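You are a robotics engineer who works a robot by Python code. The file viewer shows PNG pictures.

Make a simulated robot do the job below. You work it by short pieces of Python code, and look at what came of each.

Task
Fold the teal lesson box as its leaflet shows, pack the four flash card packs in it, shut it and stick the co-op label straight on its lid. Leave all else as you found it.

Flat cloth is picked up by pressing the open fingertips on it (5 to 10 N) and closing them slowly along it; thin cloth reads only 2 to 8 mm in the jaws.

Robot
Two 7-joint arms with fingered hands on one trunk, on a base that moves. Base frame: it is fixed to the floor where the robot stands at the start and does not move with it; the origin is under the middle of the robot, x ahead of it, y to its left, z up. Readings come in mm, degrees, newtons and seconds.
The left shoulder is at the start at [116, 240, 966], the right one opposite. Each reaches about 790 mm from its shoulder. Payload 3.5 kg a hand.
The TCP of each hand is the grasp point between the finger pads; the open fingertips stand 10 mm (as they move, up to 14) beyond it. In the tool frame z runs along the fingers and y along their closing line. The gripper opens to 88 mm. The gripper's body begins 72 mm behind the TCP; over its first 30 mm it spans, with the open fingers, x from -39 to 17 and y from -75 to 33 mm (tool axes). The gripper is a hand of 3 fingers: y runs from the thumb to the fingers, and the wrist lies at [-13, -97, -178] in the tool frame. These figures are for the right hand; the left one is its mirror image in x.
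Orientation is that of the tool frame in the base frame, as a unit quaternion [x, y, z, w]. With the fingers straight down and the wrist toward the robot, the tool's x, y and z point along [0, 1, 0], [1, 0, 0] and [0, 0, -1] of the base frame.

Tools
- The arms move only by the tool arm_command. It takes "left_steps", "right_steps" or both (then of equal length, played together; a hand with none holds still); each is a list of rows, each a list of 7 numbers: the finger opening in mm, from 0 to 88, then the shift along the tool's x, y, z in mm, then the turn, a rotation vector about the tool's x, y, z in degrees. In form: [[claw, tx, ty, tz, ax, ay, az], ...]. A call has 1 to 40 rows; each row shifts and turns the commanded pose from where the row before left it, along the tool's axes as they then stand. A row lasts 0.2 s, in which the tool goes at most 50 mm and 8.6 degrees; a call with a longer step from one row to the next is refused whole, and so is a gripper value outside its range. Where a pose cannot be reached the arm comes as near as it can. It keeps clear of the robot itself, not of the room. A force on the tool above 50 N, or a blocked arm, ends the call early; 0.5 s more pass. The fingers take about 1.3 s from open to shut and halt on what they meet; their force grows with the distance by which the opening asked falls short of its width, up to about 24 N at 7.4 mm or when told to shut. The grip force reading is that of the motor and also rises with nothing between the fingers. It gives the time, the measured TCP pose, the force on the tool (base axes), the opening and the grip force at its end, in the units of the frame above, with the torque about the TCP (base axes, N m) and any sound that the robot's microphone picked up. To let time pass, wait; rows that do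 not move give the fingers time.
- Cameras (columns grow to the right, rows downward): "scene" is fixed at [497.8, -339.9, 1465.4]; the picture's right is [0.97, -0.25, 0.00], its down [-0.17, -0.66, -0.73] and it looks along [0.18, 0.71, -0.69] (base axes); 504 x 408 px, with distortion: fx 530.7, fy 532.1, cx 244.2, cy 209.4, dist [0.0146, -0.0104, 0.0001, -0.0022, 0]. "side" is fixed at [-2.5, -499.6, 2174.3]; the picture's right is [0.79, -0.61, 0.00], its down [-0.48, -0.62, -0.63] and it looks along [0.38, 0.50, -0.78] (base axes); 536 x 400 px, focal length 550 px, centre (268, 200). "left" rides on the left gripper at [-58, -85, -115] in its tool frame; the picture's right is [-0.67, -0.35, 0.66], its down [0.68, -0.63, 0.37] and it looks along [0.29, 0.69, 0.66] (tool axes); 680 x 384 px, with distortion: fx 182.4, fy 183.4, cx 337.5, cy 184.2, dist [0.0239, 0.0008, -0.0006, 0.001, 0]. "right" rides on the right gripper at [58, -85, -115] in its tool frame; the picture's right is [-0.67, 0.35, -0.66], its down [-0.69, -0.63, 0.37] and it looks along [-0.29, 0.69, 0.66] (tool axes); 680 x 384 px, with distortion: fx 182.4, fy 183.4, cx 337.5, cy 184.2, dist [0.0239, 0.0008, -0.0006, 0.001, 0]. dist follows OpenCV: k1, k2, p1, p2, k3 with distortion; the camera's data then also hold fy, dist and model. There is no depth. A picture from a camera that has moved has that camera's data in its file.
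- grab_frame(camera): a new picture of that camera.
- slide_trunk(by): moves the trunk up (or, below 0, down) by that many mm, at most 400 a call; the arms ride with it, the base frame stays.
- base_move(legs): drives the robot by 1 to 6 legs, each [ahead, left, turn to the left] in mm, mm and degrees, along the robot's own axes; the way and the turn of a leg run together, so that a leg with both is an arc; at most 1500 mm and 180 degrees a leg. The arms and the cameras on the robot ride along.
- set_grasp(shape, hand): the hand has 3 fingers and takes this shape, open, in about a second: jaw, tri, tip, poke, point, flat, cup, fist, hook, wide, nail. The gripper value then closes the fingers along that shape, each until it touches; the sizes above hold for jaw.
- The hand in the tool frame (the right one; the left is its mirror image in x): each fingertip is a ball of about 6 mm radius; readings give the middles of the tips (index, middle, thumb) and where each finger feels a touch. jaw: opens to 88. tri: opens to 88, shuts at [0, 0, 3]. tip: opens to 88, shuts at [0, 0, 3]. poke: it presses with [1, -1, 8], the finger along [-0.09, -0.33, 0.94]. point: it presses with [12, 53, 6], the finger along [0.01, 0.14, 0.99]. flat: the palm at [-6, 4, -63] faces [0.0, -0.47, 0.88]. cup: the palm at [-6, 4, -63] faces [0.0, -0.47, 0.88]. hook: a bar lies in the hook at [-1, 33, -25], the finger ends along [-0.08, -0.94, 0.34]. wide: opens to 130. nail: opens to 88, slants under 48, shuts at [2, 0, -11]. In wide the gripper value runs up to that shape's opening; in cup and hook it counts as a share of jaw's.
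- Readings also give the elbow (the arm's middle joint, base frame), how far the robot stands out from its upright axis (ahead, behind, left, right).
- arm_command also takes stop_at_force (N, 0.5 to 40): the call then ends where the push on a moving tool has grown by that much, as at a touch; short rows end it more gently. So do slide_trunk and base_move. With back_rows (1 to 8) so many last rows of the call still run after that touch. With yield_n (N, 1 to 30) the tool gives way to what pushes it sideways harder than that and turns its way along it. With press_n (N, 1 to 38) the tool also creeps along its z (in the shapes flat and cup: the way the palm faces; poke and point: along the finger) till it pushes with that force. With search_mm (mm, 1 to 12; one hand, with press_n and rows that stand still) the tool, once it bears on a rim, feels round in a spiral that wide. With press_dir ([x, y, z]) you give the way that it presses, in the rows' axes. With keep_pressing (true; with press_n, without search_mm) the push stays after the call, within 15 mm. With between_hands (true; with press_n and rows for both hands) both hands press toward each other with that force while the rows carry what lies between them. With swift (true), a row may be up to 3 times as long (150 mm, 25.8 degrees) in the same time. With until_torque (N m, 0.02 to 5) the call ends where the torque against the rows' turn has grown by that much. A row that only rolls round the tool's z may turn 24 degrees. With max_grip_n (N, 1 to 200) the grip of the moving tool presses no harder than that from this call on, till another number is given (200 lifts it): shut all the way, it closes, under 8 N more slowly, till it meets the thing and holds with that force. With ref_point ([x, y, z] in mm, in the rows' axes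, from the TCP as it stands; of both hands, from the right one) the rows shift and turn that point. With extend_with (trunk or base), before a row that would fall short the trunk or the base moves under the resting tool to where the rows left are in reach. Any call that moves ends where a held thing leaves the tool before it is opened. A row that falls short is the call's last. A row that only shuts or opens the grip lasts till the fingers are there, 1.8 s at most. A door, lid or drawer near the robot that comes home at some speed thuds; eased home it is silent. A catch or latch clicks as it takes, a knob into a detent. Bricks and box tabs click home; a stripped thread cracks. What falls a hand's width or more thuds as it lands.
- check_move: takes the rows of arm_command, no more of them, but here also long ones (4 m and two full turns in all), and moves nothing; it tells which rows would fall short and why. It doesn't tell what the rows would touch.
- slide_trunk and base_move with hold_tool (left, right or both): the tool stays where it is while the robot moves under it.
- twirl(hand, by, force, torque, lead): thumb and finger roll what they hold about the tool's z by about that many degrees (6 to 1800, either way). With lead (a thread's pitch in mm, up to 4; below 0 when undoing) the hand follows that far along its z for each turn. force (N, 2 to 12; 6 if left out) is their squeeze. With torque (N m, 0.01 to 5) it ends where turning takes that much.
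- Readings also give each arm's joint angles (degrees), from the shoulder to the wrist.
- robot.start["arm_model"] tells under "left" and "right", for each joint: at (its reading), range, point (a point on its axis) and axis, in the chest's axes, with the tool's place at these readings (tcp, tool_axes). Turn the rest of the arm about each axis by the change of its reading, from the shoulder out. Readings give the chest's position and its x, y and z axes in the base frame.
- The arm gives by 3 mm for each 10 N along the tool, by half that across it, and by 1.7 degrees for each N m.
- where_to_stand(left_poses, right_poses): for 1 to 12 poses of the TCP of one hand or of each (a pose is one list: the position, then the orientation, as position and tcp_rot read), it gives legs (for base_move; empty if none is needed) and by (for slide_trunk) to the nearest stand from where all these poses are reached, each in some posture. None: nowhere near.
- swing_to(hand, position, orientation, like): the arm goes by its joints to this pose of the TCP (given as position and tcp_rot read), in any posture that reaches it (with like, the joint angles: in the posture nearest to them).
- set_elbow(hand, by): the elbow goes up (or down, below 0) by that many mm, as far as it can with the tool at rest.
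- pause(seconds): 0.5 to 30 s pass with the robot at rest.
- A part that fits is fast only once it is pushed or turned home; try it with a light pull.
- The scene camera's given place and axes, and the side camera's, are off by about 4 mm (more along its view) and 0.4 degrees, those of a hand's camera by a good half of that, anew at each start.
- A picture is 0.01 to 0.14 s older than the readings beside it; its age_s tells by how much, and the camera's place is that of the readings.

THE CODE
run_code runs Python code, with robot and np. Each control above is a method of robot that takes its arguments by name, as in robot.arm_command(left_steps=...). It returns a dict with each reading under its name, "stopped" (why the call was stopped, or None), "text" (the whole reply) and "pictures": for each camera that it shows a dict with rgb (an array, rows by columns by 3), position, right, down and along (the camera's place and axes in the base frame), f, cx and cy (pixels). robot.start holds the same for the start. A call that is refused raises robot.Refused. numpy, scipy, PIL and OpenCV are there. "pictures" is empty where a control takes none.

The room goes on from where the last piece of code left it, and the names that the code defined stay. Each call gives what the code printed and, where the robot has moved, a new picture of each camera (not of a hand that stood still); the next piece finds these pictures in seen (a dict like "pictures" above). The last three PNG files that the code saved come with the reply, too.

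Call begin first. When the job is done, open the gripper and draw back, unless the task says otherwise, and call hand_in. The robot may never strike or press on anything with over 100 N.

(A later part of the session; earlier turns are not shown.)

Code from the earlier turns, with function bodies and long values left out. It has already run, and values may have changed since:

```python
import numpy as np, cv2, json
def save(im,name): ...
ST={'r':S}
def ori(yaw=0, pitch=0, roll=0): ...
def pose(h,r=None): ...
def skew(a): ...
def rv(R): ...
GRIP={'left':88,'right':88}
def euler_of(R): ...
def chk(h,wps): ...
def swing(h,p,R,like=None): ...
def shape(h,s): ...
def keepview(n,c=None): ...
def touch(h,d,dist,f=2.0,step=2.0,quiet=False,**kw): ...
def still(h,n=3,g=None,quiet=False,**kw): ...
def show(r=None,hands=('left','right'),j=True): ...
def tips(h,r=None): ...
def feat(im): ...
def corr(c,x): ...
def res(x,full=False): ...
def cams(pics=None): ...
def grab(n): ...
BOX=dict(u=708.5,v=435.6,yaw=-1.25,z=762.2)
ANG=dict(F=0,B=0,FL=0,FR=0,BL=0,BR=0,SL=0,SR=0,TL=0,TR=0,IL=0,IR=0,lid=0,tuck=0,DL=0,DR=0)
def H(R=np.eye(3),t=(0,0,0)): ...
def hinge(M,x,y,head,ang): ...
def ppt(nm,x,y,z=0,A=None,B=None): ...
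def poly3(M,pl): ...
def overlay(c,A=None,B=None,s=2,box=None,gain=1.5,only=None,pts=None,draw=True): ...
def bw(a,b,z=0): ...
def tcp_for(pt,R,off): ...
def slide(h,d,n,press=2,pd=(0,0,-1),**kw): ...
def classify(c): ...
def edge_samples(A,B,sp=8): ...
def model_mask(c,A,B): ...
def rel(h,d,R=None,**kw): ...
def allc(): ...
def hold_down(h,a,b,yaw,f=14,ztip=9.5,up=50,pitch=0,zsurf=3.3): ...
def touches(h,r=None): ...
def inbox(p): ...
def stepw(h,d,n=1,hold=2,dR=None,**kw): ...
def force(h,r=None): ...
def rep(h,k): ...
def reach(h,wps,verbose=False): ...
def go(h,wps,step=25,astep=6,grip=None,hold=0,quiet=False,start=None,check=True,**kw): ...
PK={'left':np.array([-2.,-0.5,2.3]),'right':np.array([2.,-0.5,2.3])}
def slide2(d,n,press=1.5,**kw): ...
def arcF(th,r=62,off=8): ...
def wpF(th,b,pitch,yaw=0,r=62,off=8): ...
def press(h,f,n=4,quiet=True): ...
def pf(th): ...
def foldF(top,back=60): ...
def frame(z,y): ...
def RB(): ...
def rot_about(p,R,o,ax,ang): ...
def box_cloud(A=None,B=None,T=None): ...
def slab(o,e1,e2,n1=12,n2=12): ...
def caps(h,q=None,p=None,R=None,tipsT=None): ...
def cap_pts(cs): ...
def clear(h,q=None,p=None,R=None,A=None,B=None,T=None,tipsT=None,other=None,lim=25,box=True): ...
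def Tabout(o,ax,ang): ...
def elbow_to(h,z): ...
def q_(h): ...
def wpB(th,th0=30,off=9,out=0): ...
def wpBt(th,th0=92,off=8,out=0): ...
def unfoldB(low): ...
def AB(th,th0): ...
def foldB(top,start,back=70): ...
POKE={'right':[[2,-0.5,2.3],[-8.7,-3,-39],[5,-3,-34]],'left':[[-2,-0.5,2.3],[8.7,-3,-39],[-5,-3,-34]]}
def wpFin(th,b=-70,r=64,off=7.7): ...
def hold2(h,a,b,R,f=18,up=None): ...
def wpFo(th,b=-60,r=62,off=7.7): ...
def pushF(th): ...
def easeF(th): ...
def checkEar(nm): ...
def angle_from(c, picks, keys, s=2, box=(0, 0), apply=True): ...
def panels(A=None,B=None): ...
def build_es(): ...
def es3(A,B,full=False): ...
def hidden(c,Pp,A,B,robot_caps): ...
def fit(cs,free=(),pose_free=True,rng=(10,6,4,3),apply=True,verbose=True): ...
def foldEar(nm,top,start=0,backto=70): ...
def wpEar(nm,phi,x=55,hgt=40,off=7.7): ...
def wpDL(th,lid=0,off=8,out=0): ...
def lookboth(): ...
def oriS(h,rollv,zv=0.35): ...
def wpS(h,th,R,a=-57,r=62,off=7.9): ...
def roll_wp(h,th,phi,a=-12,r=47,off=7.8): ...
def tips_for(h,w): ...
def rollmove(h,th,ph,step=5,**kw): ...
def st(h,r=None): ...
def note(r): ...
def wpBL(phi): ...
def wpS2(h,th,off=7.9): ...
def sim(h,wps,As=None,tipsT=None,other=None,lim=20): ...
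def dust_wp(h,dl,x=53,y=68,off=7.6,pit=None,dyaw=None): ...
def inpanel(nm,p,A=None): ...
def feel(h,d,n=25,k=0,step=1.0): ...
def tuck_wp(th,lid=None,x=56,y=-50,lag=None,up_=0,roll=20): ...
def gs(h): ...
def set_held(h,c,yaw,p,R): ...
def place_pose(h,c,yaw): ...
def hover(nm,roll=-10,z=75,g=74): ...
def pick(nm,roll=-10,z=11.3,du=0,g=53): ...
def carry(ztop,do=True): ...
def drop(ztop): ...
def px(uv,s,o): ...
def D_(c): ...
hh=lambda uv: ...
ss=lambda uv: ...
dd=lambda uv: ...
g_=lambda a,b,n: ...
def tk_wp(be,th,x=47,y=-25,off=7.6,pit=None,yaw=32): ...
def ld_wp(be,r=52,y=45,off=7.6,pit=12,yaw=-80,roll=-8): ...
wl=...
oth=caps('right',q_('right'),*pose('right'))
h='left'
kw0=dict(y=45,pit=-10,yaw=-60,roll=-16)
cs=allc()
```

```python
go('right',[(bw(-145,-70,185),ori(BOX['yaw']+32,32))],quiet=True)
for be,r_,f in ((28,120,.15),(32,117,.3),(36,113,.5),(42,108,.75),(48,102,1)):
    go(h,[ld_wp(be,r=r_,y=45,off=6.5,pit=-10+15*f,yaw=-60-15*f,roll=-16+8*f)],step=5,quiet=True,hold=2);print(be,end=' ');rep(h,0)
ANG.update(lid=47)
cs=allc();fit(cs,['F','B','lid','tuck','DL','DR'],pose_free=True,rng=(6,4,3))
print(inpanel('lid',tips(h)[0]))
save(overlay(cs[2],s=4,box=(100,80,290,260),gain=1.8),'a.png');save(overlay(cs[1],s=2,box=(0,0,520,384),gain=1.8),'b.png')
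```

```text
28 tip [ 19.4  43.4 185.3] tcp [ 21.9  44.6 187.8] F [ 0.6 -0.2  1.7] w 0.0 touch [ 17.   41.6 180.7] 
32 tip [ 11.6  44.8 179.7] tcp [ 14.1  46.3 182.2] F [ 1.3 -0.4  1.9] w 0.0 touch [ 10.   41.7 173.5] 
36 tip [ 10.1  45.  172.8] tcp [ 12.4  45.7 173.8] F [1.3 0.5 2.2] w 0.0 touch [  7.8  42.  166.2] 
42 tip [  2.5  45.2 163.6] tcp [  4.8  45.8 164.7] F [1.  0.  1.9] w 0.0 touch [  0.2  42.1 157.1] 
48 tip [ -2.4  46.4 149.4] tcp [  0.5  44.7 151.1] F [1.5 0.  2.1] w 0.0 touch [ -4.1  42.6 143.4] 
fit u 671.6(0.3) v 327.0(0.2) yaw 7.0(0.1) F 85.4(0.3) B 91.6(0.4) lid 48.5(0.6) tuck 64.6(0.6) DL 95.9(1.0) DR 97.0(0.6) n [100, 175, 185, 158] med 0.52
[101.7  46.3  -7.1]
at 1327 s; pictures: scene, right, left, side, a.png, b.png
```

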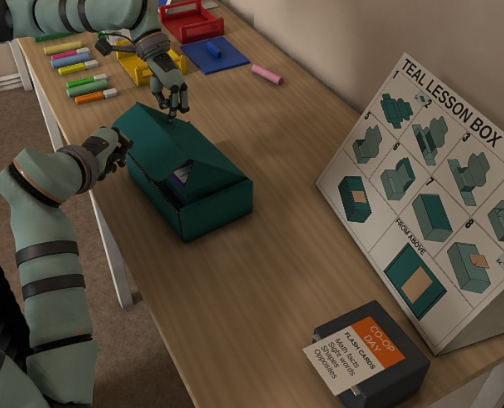

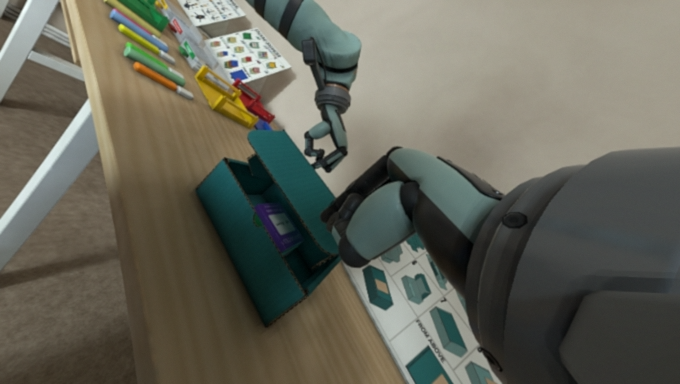

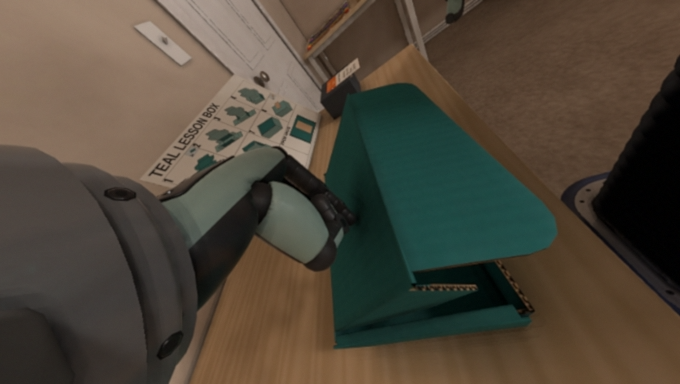

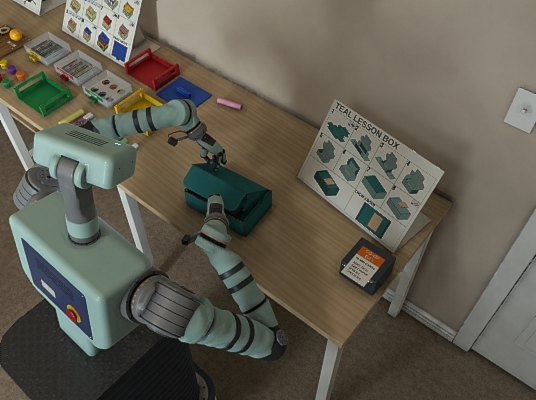

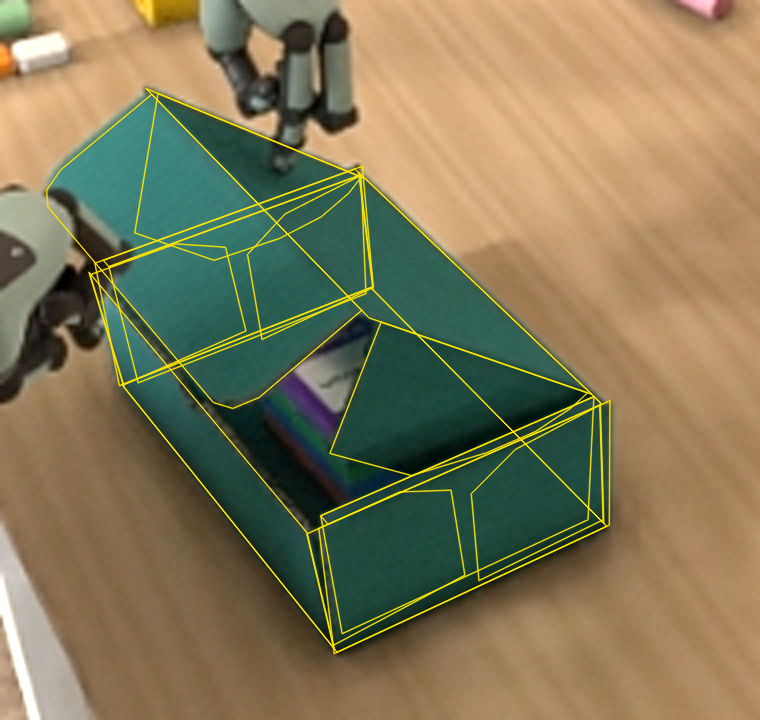

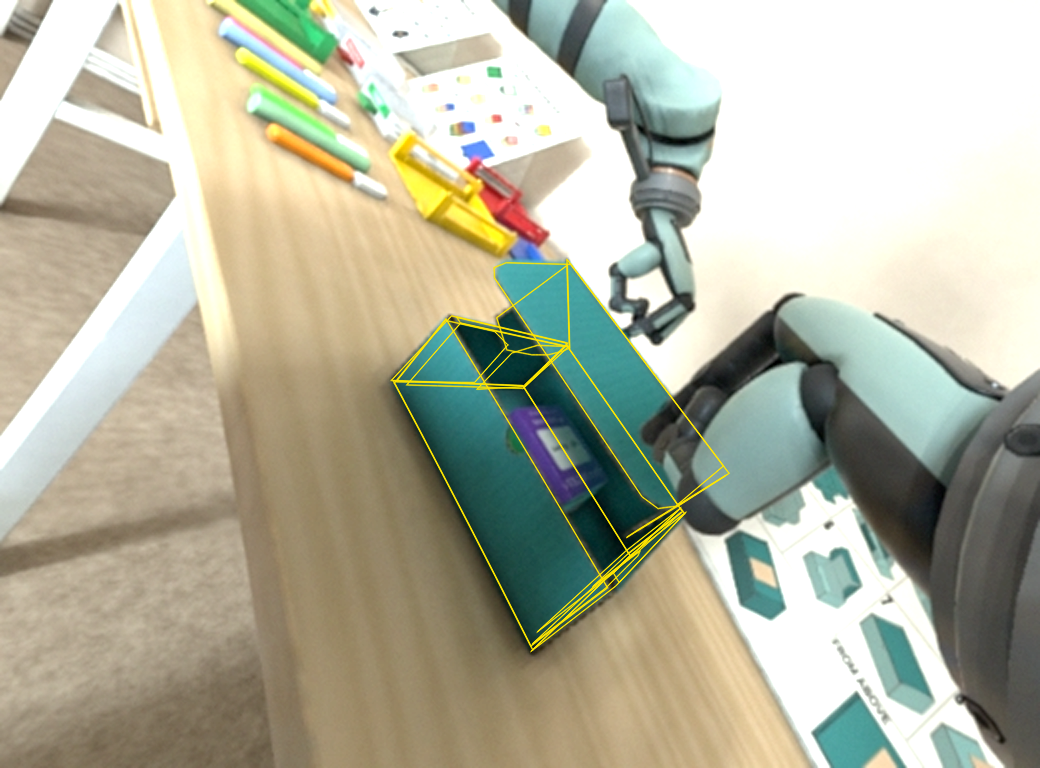

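```python
def both(wL,wR,n=3,hold=1,**kw):
    a={}
    for k,w in (('left',wL),('right',wR)):
        p,R=pose(k);p1,R1=w if w is not None else (p,R);v=rv(R.T@R1);rows=[];Rk=R
        for i in range(n):
            rows.append([float(GRIP[k])]+[float(x) for x in Rk.T@(p1-p)/n]+[float(x) for x in np.degrees(v)/n]);Rk=Rk@cv2.Rodrigues(v/n)[0]
        a[k+'_steps']=rows+[[float(GRIP[k]),0,0,0,0,0,0]]*hold
    r=note(robot.arm_command(**a,**kw))
    for k in ('left','right'): print('  ',k[0],end=' ');rep(k,0)
    return r
go('right',[tk_wp(48.5,64.6,x=44,off=25,pit=38),tk_wp(48.5,64.6,x=44,off=9,pit=38)],step=10,quiet=True,hold=1);rep('right',0)
go('right',[tk_wp(48.5,76,x=44,off=7,pit=40)],step=4,quiet=True,hold=2);rep('right',0);rep('left',0)
go('left',[ld_wp(48.5,r=80,off=7,pit=8,yaw=-78),ld_wp(48.5,r=62,off=7,pit=10,yaw=-80)],step=5,quiet=True,hold=2);rep('right',0);rep('left',0)
ANG.update(tuck=76)
cs=allc();fit(cs,['F','B','lid','tuck'],pose_free=True,rng=(6,4,3))
print(inpanel('lid',tips('left')[0]),inpanel('tuck',tips('right')[0]))
save(overlay(cs[2],s=4,box=(100,80,290,260),gain=1.8),'a.png')
```

```text
tip [-80.8 -25.  160.6] tcp [-80.5 -27.  161.9] F [-0.6  0.  -0.1] w 0.0 touch [-74.5 -25.6 156.2] 
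tip [-77.3 -23.3 150.6] tcp [-78.2 -26.6 152.8] F [-1.4 -0.2  1.3] w 0.0 touch [-70.6 -25.3 148.3] 
tip [ -1.7  44.1 149.1] tcp [  0.9  44.3 150.7] F [ 0.3 -0.2  0.3] w 0.0 touch None 
tip [-78.7 -24.4 150.3] tcp [-77.9 -26.6 152.6] F [-0.9  0.4  0.9] w 0.0 touch [-71.2 -25.8 147.3] 
tip [ 28.7  46.1 122.3] tcp [ 31.9  46.4 125.4] F [-0.   0.  -0.2] w 0.0 touch None 
fit u 669.7(0.2) v 328.6(0.1) yaw 7.5(0.1) F 86.5(0.3) B 90.8(0.3) lid 50.1(0.4) tuck 76.8(0.4) n [117, 150, 172, 160] med 0.49
[60.1 43.9 -7.3] [ 42.4 -25.6  -9.2]
at 1333 s; pictures: scene, right, left, side, a.png
```

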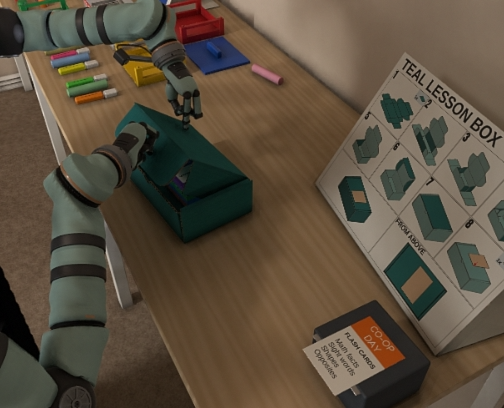

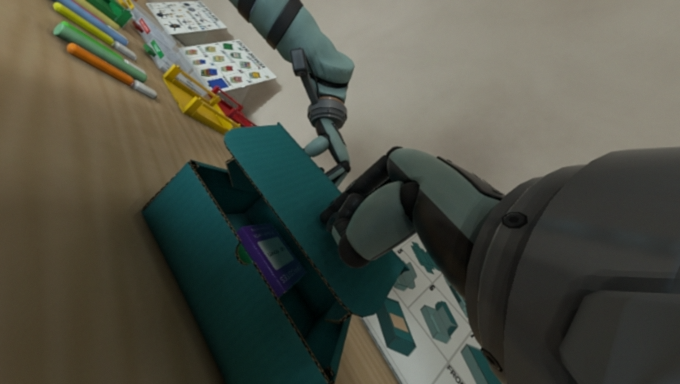

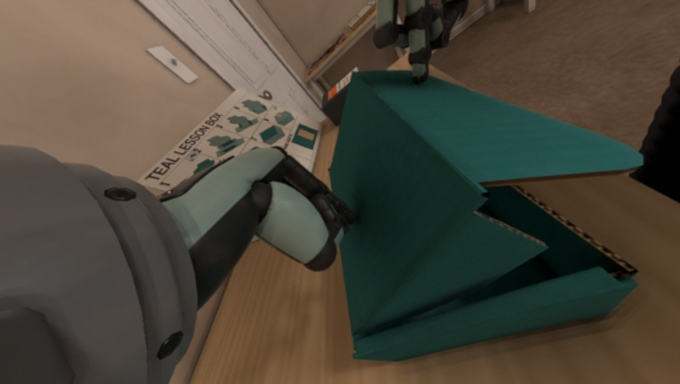

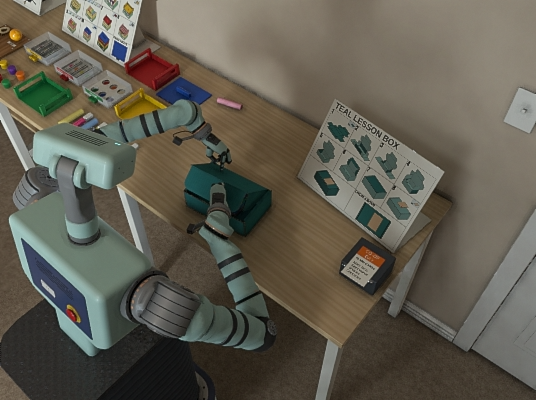

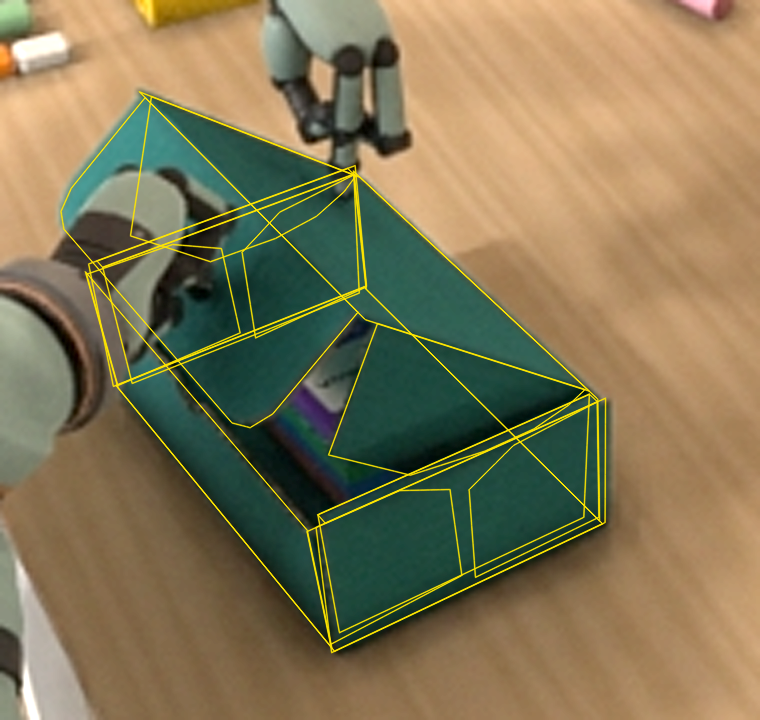

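```python
for be,th in ((52,84),(53.5,91),(55,98),(56,103)):
    print(be,th);both(ld_wp(be,r=60,off=5,pit=10),tk_wp(be,th,x=44,off=8.5,pit=np.interp(th,[76,103],[40,47])),n=3,hold=2)
ANG.update(lid=56,tuck=103)
cs=allc();fit(cs,['F','B','lid','tuck'],pose_free=True,rng=(6,4,3))
print(inpanel('lid',tips('left')[0]),inpanel('tuck',tips('right')[0]))
print('tip',inbox(ppt('tuck',70.5,0,-1.6)),'wall',inbox(ppt('F',76.2,0,1.6)))
save(overlay(cs[2],s=4,box=(100,80,290,260),gain=1.8),'a.png');save(overlay(cs[0],s=3,box=(320,60,680,384),gain=2.2),'b.png')
```

```text
52 84
   l tip [ 28.1  43.4 118.9] tcp [ 31.3  43.7 122. ] F [0.1 0.1 0.3] w 0.0 touch None 
   r tip [-83.2 -29.2 136.2] tcp [-77.  -28.5 140.3] F [-1.1  0.3  1.4] w 0.0 touch [-77.1 -30.8 132.3] 
53.5 91
   l tip [ 26.2  44.5 116.9] tcp [ 28.9  45.8 119.3] F [0.9 0.1 1.1] w 0.0 touch [ 25.1  40.2 112.1] 
   r tip [-80.4 -26.2 129.7] tcp [-75.7 -26.1 133.4] F [-2.4 -1.3  1.2] w 0.0 touch [-74.1 -26.8 125. ] 
55 98
   l tip [ 24.9  44.8 115.6] tcp [ 27.8  46.1 118. ] F [ 0.  -0.   0.4] w 0.0 touch None 
   r tip [-77.  -25.6 119.9] tcp [-72.1 -26.6 123.8] F [-1.6 -0.7  1.3] w 0.0 touch [-71.3 -27.6 116.2] 
56 103
   l tip [ 25.3  46.5 115.3] tcp [ 27.   45.5 117.1] F [ 0.  -0.1  0.2] w 0.0 touch None 
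   r tip [-75.6 -27.7 116.9] tcp [-70.1 -28.2 121.8] F [-0.8  0.1  1.4] w 0.0 touch [-69.4 -29.3 113. ] 
fit u 678.0(0.2) v 329.0(0.1) yaw 10.4(0.1) F 87.2(0.4) B 90.3(0.3) lid 61.8(0.4) tuck 80.7(0.4) n [105, 96, 155, 144] med 0.53
[65.1 46.3 -7. ] [ 42.5 -22.7  -8.5]
tip [-96.7  -0.   90.4] wall [-76.1   0.   77.9]
at 1339 s; pictures: scene, right, left, side, a.png, b.png
```

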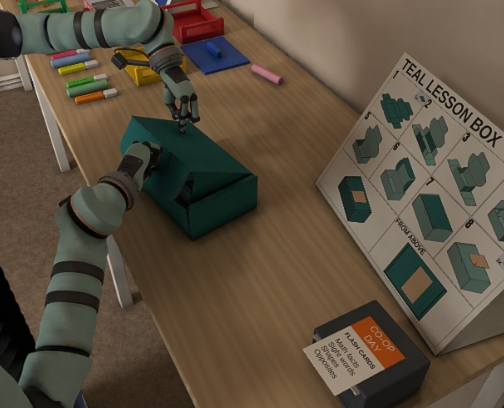

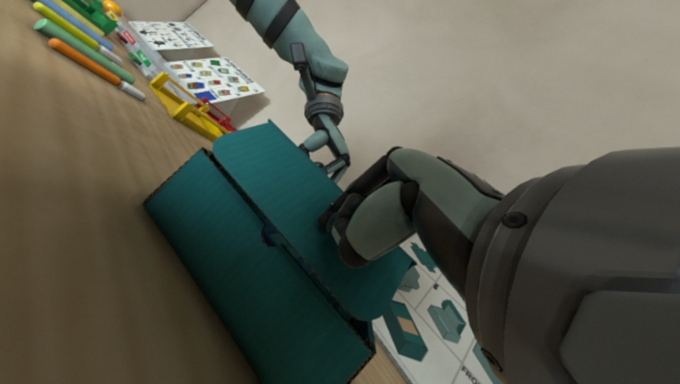

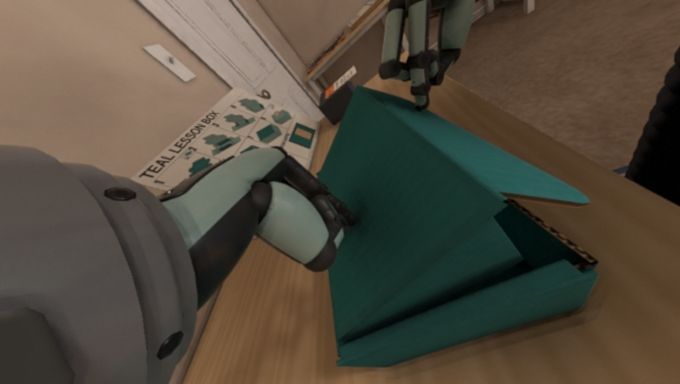

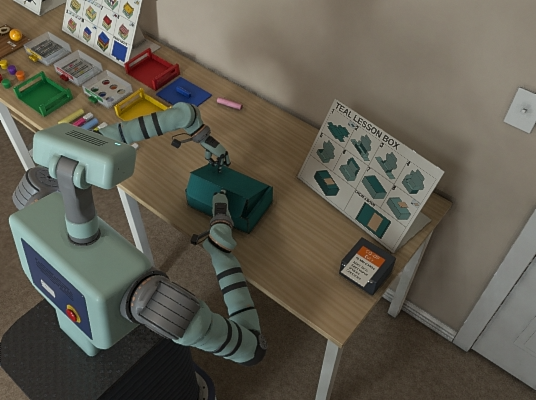

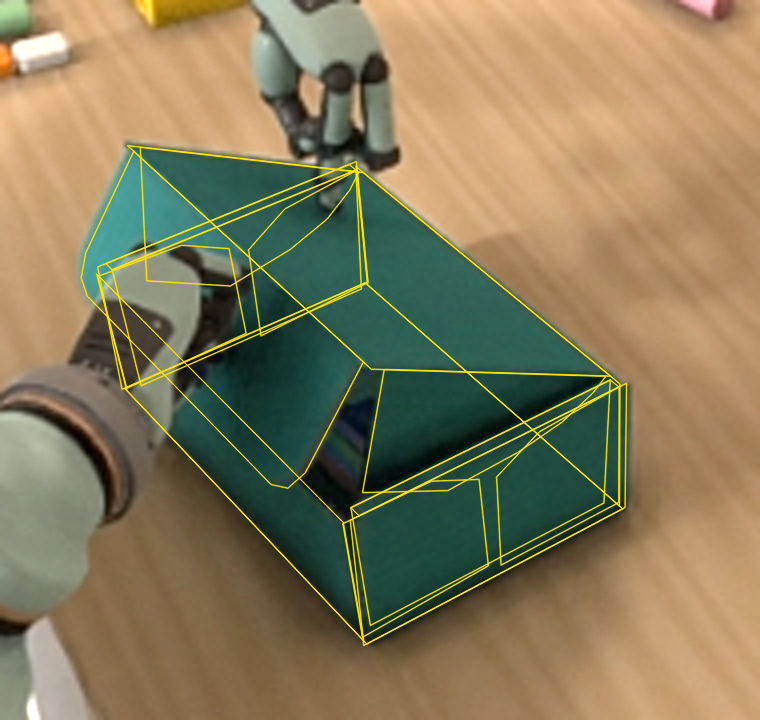

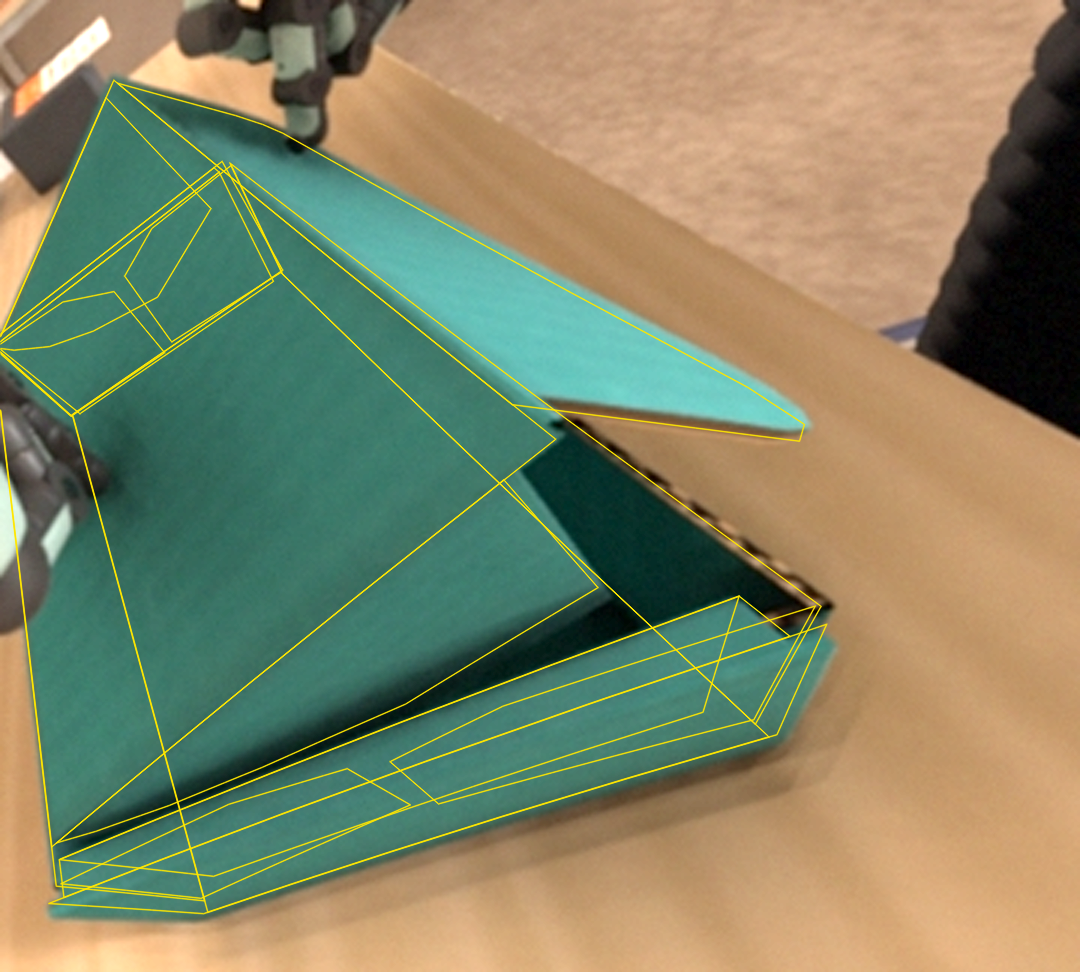

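```python
ub,vb=RB()[:,0],RB()[:,1]
Rb=ori(BOX['yaw']-68,0,-10)
wl=[(pose('left')[0]+[8,0,22],pose('left')[1]),(tcp_for(bw(90,15,110),Rb,PK['left']),Rb),(tcp_for(bw(88,15,66),Rb,PK['left']),Rb)]
sim('left',wl,None,POKE['left'],lim=20,other=caps('right',q_('right'),*pose('right')))
```

```text
0 1/1 [ 29.  44. 139.] q [ 64  42 -37  72 122 -83 -19] e 0.0 {}
1 2/2 [ 92.  15. 112.] q [ 75  29 -38  46 109 -82 -12] e 0.0 {}
2 1/1 [90. 15. 68.] q [ 72  25 -36  41 105 -79 -18] e 0.0 {'fing': ('B', 7), 'thumb': ('lid', 7)}
at 1339 s; pictures: none, as the robot has not moved
```

```python
go('right',[tk_wp(58,81,x=42.5,y=-22,off=8.5,pit=45)],step=3,quiet=True,hold=2);rep('right',0)
go('left',wl,step=12,quiet=True,hold=2);rep('left',0)
t=feel('left',-ub,n=14)
ANG.update(lid=58,tuck=80)
cs=allc();fit(cs,['F','B','lid','tuck'],pose_free=True,rng=(6,4,3))
print(inpanel('B',tips('left')[0]),inpanel('tuck',tips('right')[0]))
print('tip',inbox(ppt('tuck',70.5,0,-1.6)),'wall',inbox(ppt('F',76.2,0,1.6)))
```

```text
tip [-87.7 -25.3 125.1] tcp [-82.9 -25.7 128.8] F [-1.3 -0.2  0.6] w 0.0 touch [-80.7 -27.6 120.9] 
tip [88.4 12.9 65.4] tcp [91.3 14.4 67.3] F [-0.1  0.   0.1] w 0.0 touch None 
touch after 6 [array([78.3, 14. , 63.9]), None, None] tip [82.8 12.4 65. ] F [0.7 0.4 0.5]
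fit u 682.0(0.2) v 331.0(0.3) yaw 10.5(0.2) F 86.2(0.4) B 90.5(0.3) lid 58.7(0.5) tuck 75.7(1.2) n [40, 128, 165, 151] med 0.6
[63.3 11.1 -5.1] [ 39.3 -23.9  -7.6]
tip [-100.6    0.   103.2] wall [-77.4  -0.   77.8]
at 1348 s; pictures: scene, right, left, side
```

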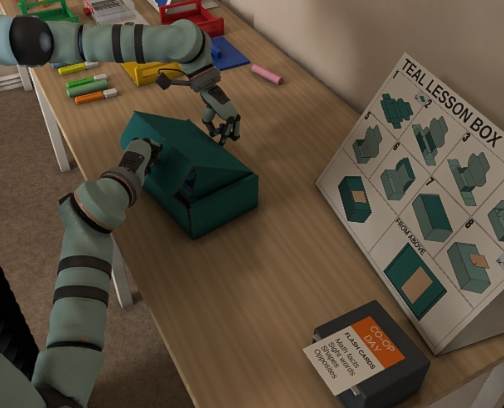

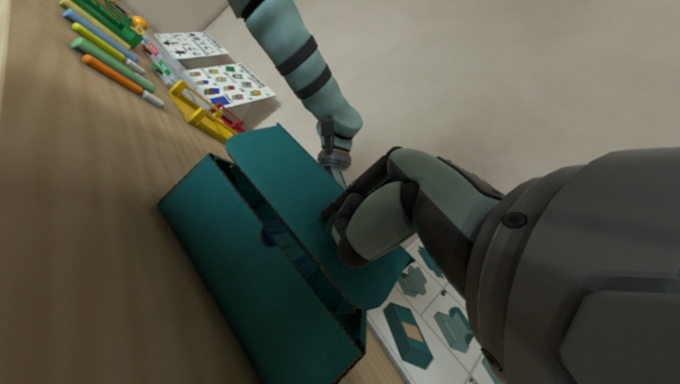

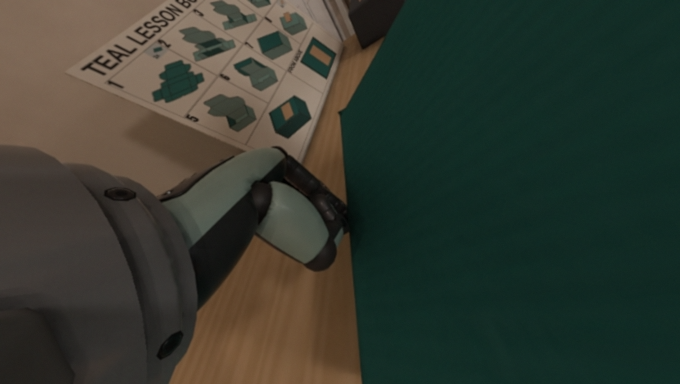

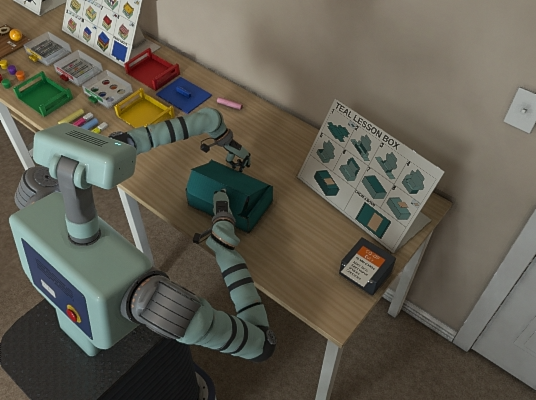

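```python
def tk_go(be,th,x=40,y=-22,pit=46,step=3):
    R=ori(BOX['yaw']+30,pit);o=np.array(ST['r']['right_fingertips'][0],float)
    go('right',[(tcp_for(ppt('tuck',x,y,-7.6,{'lid':be,'tuck':th}),R,o),R)],step=step,quiet=True,hold=2)
    print(be,th,end=' ');rep('right',0);print('      L',force('left'),None if touches('left')[0] is None else inbox(touches('left')[0]))
for be,th in ((57,82),(56,90),(56,97)): tk_go(be,th)
ANG.update(lid=56,tuck=95)
cs=allc();fit(cs,['F','B','lid','tuck'],pose_free=True,rng=(8,5,3))
print(inpanel('B',tips('left')[0]),inpanel('tuck',tips('right')[0]))
print('tip',inbox(ppt('tuck',70.5,0,-1.6)),'wall',inbox(ppt('F',76.2,0,1.6)))
save(overlay(cs[2],s=4,box=(100,80,290,260),gain=1.8),'a.png')
```

```text
57 82 tip [-82.3 -22.8 129.3] tcp [-83.5 -25.8 130.3] F [-1.7 -0.2  1.6] w 0.0 touch [-75.2 -24.  126.8] 
      L [1.3 0.4 0.3] [74.2 11.9 63.9]
56 90 tip [-74.9 -20.6 128.5] tcp [-76.1 -23.2 129.1] F [-2.8 -1.   1.7] w 0.0 touch [-67.5 -22.5 125. ] 
      L [ 1.6  0.9 -0.3] [74.9 12.8 66.1]
56 97 tip [-78.2 -24.9 122.5] tcp [-71.4 -24.7 126.8] F [-2.5  0.7  1.1] w 0.0 touch [-71.9 -26.9 118.3] 
      L [2.9 0.  0.4] [75.2 11.7 65.6]
fit u 682.8(0.2) v 330.7(0.3) yaw 11.5(0.2) F 87.1(0.4) B 90.0(0.3) lid 60.4(0.3) tuck 85.3(0.9) n [39, 92, 159, 149] med 0.54
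[62.2 11.6 -5.2] [ 38.6 -23.1  -8.8]
tip [-91.4   0.   92.1] wall [-76.3   0.   77.9]
at 1352 s; pictures: scene, right, side, a.png
```

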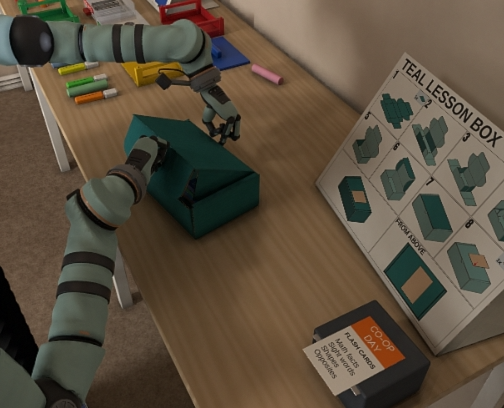

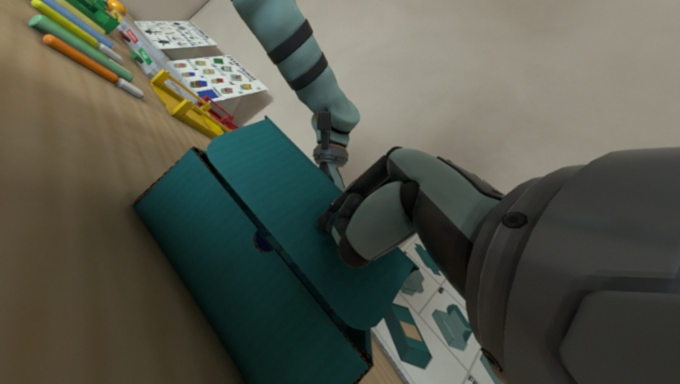

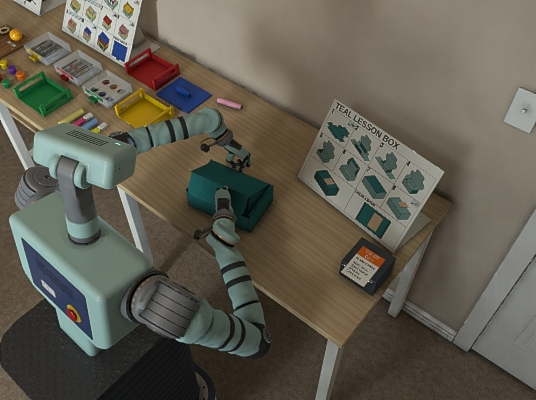

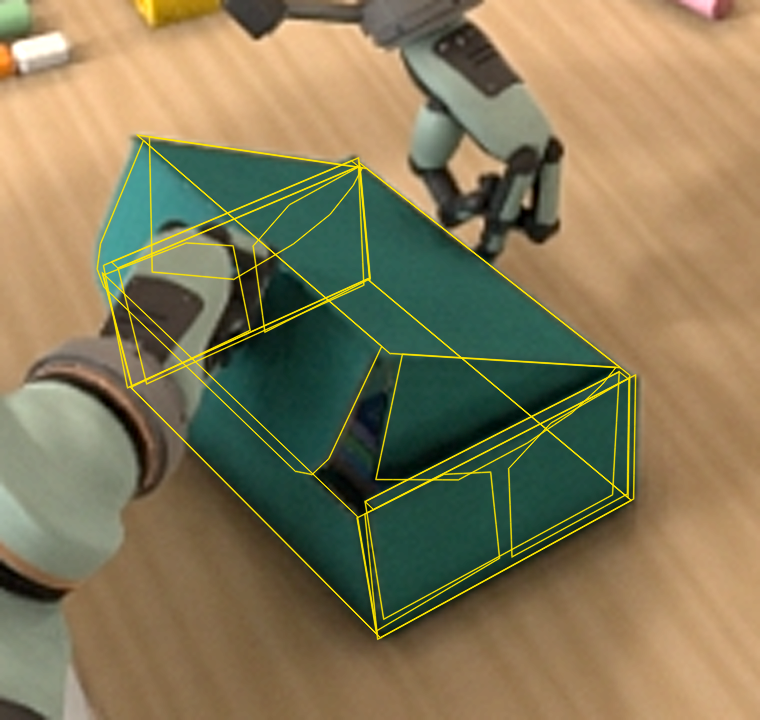

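```python
ub,vb=RB()[:,0],RB()[:,1]
def look(keys=('F','B','lid','tuck'),rng=(6,4,3)):
    cs=allc();fit(cs,list(keys),pose_free=True,rng=rng)
    print('  finger on tuck',inpanel('tuck',tips('right')[0]),'tip',inbox(ppt('tuck',70.5,0,-1.6)),'wall',inbox(ppt('F',76.2,0,1.6)));return cs
stepw('left',-vb*28,6,1);rep('left',0)
for i in range(2):
    stepw('right',ub*4.5+[0,0,0.5],2,2);rep('right',0);ANG['tuck']+=6;ANG['lid']-=1.5
    cs=look()
save(overlay(cs[2],s=4,box=(100,80,290,260),gain=1.8),'a.png')
```

```text
tip [ 79.2 -18.2  65.5] tcp [ 81.  -17.3  68.8] F [ 1.7  1.7 -0.7] w 0.0 touch [ 73.8 -17.5  66.3] 
tip [-75.5 -23.6 121.2] tcp [-68.6 -22.9 126.4] F [-3.3 -1.   1.7] w 0.0 touch [-70.7 -24.9 117.8] 
fit u 683.8(0.2) v 330.0(0.3) yaw 10.5(0.2) F 86.9(0.4) B 91.5(0.3) lid 57.5(0.4) tuck 94.3(0.9) n [34, 101, 162, 159] med 0.42
  finger on tuck [ 39.  -24.   -8.7] tip [-83.7   0.   89.9] wall [-76.6  -0.   77.9]
tip [-72.1 -24.  123.8] tcp [-64.  -23.4 128. ] F [-3.4 -1.3  1.6] w 0.0 touch [-65.7 -25.4 119.6] 
fit u 683.9(0.2) v 329.0(0.3) yaw 10.5(0.2) F 86.4(0.3) B 90.5(0.3) lid 59.1(0.5) tuck 95.8(0.9) n [37, 106, 169, 159] med 0.52
  finger on tuck [ 34.  -23.   -8.7] tip [-80.8  -0.   87.6] wall [-77.1  -0.   77.9]
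at 1357 s; pictures: scene, right, left, side, a.png
```

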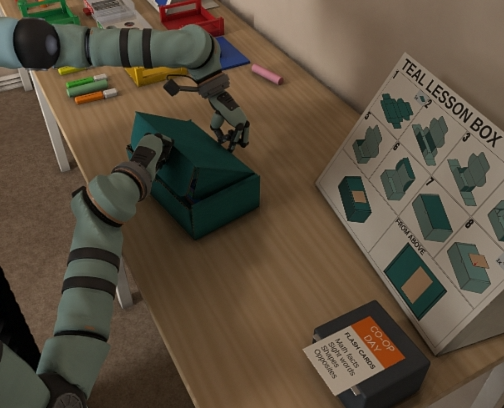

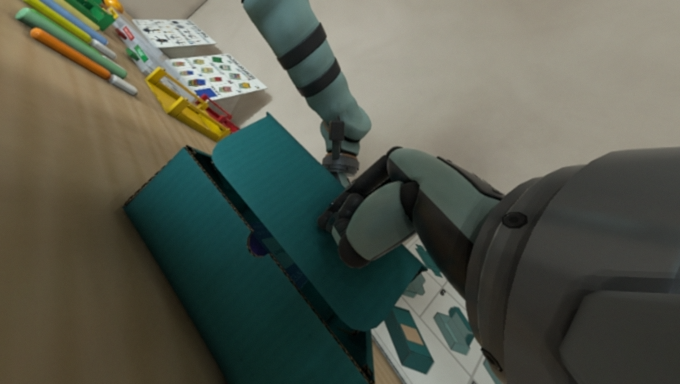

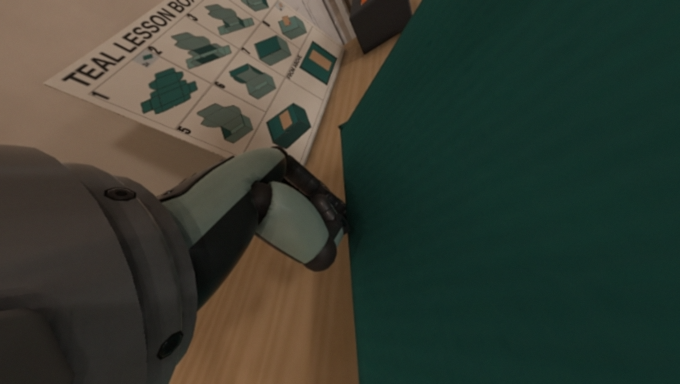

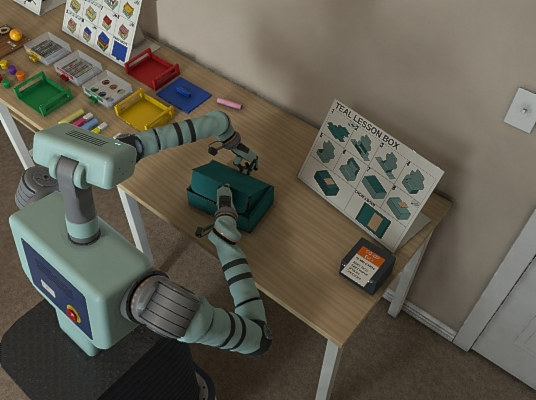

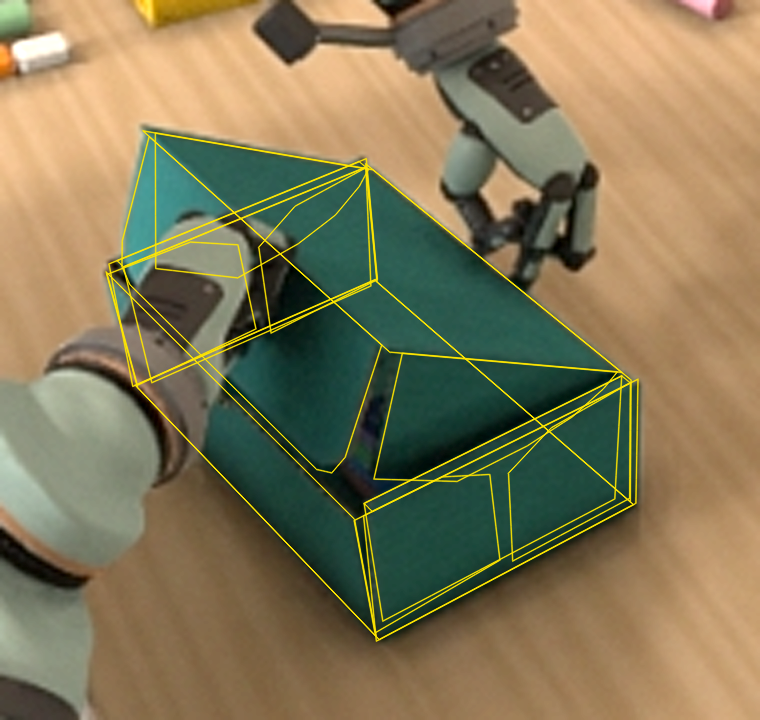

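```python
for i in range(3):
    stepw('right',ub*3+[0,0,-1.2],2,2);rep('right',0);ANG['tuck']+=3.5
    cs=look()
    if inbox(ppt('tuck',70.5,0,-1.6))[0]>inbox(ppt('F',76.2,0,1.6))[0]+3.5: break
save(overlay(cs[2],s=4,box=(100,80,290,260),gain=1.8),'a.png');save(overlay(cs[1],s=3,box=(100,80,460,384),gain=2.2),'b.png');save(overlay(cs[1],s=3,box=(100,80,460,384),gain=2.2,draw=False),'c.png')
```

```text
tip [-66.  -22.5 123.2] tcp [-60.2 -22.8 127.1] F [-3.5 -1.9  1.5] w 0.0 touch [-61.2 -24.  118.4] 
fit u 685.8(0.2) v 329.3(0.3) yaw 10.2(0.1) F 87.0(0.3) B 90.3(0.3) lid 61.7(0.3) tuck 100.3(0.8) n [29, 107, 163, 166] med 0.46
  finger on tuck [ 26.1 -22.8  -7.5] tip [-75.7  -0.   79.1] wall [-76.4   0.   77.9]
tip [-65.3 -23.2 121.2] tcp [-59.5 -23.4 125.1] F [-3.4 -1.4  1.9] w 0.0 touch [-60.1 -24.9 117.1] 
fit u 683.6(0.2) v 328.7(0.3) yaw 10.5(0.2) F 86.4(0.3) B 88.8(0.3) lid 63.8(0.4) tuck 101.2(0.9) n [29, 105, 173, 174] med 0.49
  finger on tuck [ 25.5 -22.8  -4.7] tip [-72.5   0.   77.1] wall [-77.1  -0.   77.9]
at 1359 s; pictures: scene, right, side, a.png, b.png, c.png
```

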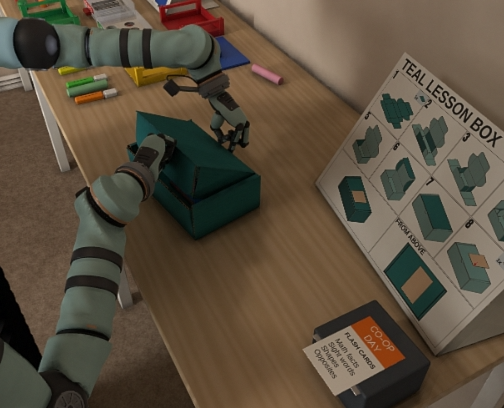

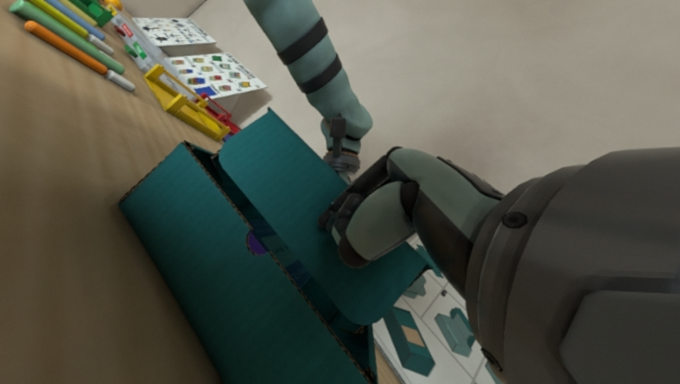

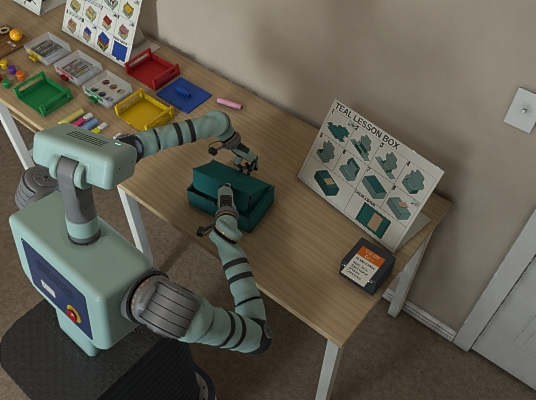

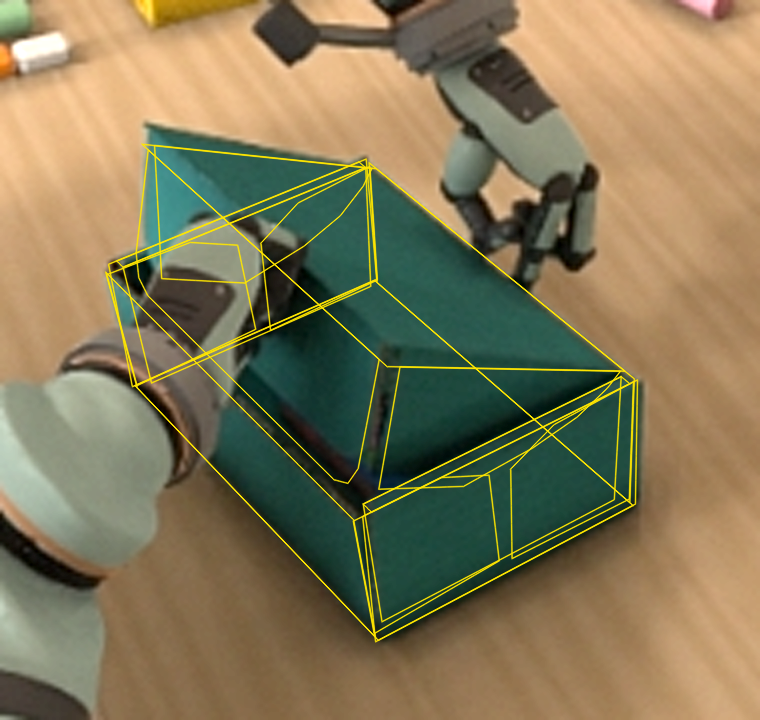

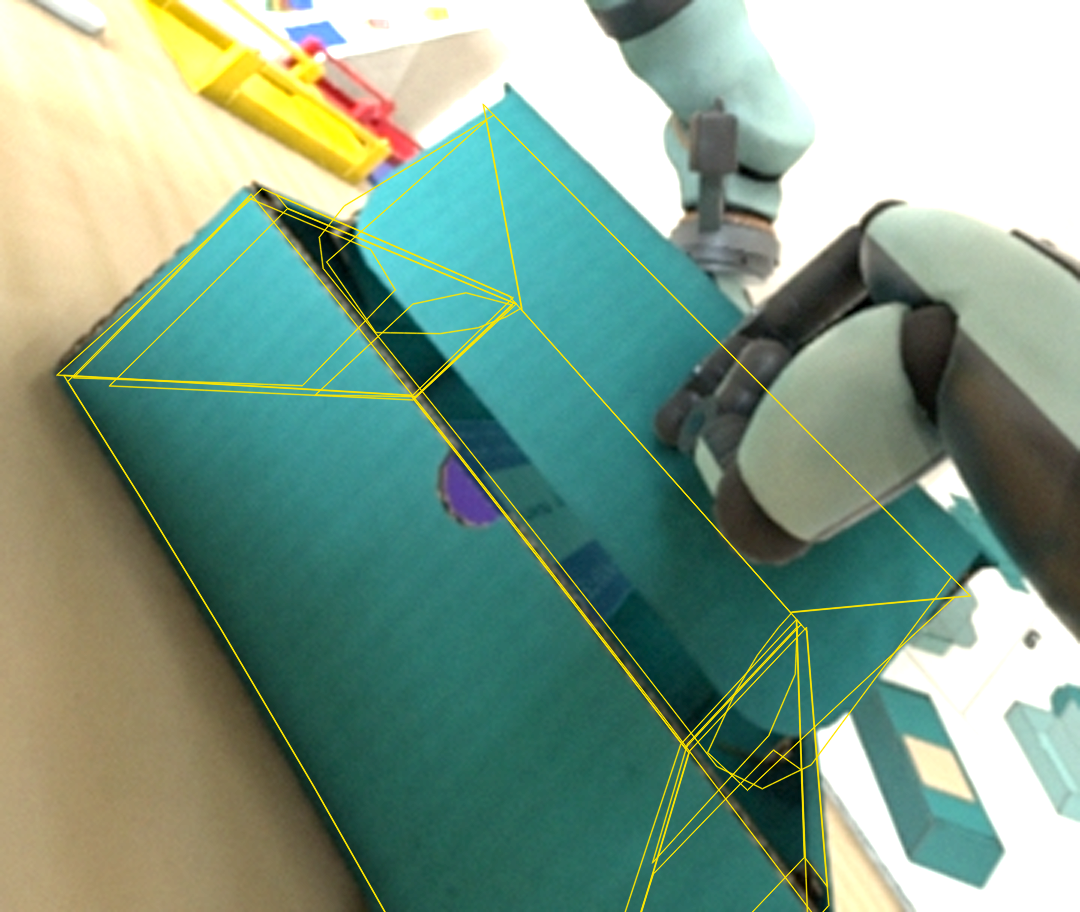

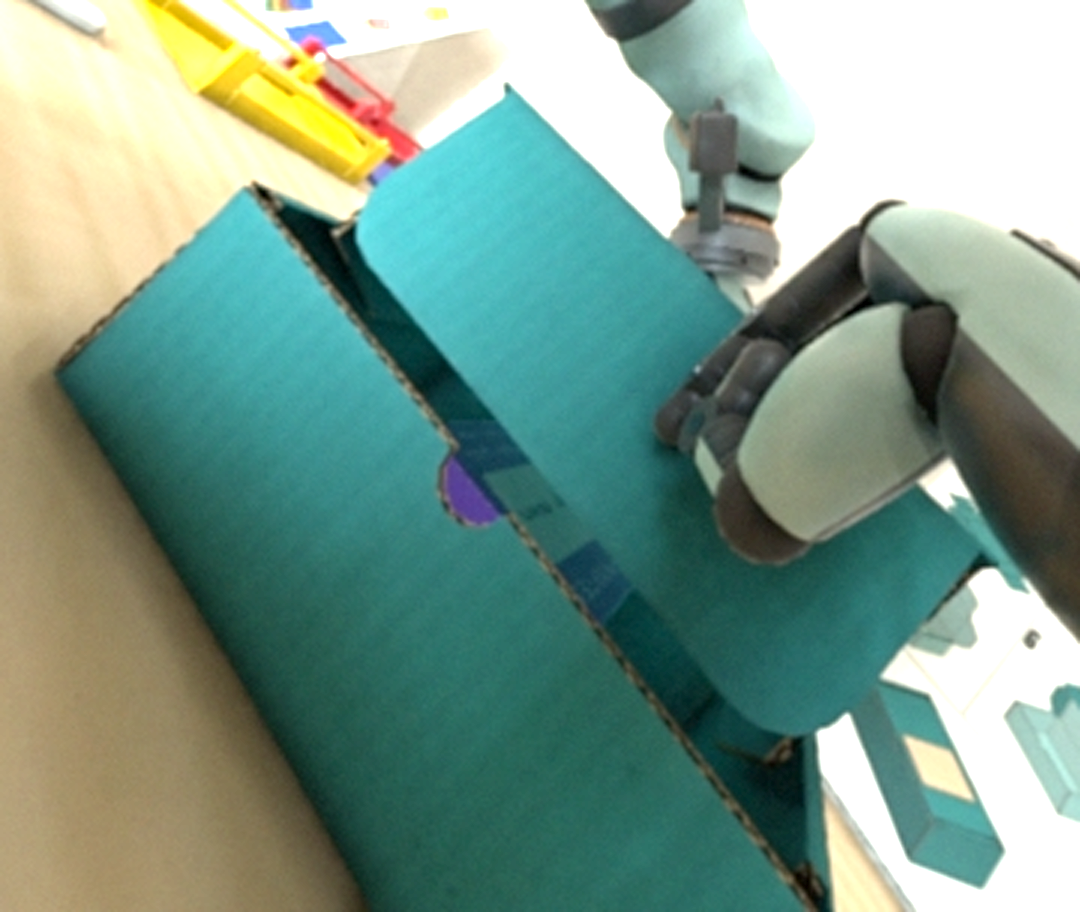

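```python
ANG.update(B=90.5,lid=57,tuck=109);BOX.update(u=684,v=329,yaw=10.4)
angle_from(cs[1],[((507,88),'lid',143,105),((990,562),'lid',143,-105),((356,232),'tuck',66,94),((775,733),'tuck',66,-94)],['lid','tuck'],s=3,box=(100,80))
print('  finger on tuck',inpanel('tuck',tips('right')[0]),'tip',inbox(ppt('tuck',70.5,0,-1.6)),'wall',inbox(ppt('F',76.2,0,1.6)))
save(overlay(cs[2],s=4,box=(100,80,290,260),gain=1.8),'a.png');save(overlay(cs[1],s=3,box=(100,80,460,384),gain=2.2),'b.png')
```

```text
{'lid': 58.2, 'tuck': 111.7} res [-0.6  1.1 -0.5  1.7  2.1 -0.1  2.8  1.5]
  finger on tuck [ 33.9 -23.   -9.1] tip [-62.2   0.   83.8] wall [-77.1  -0.   77.9]
at 1359 s; pictures: a.png, b.png
```

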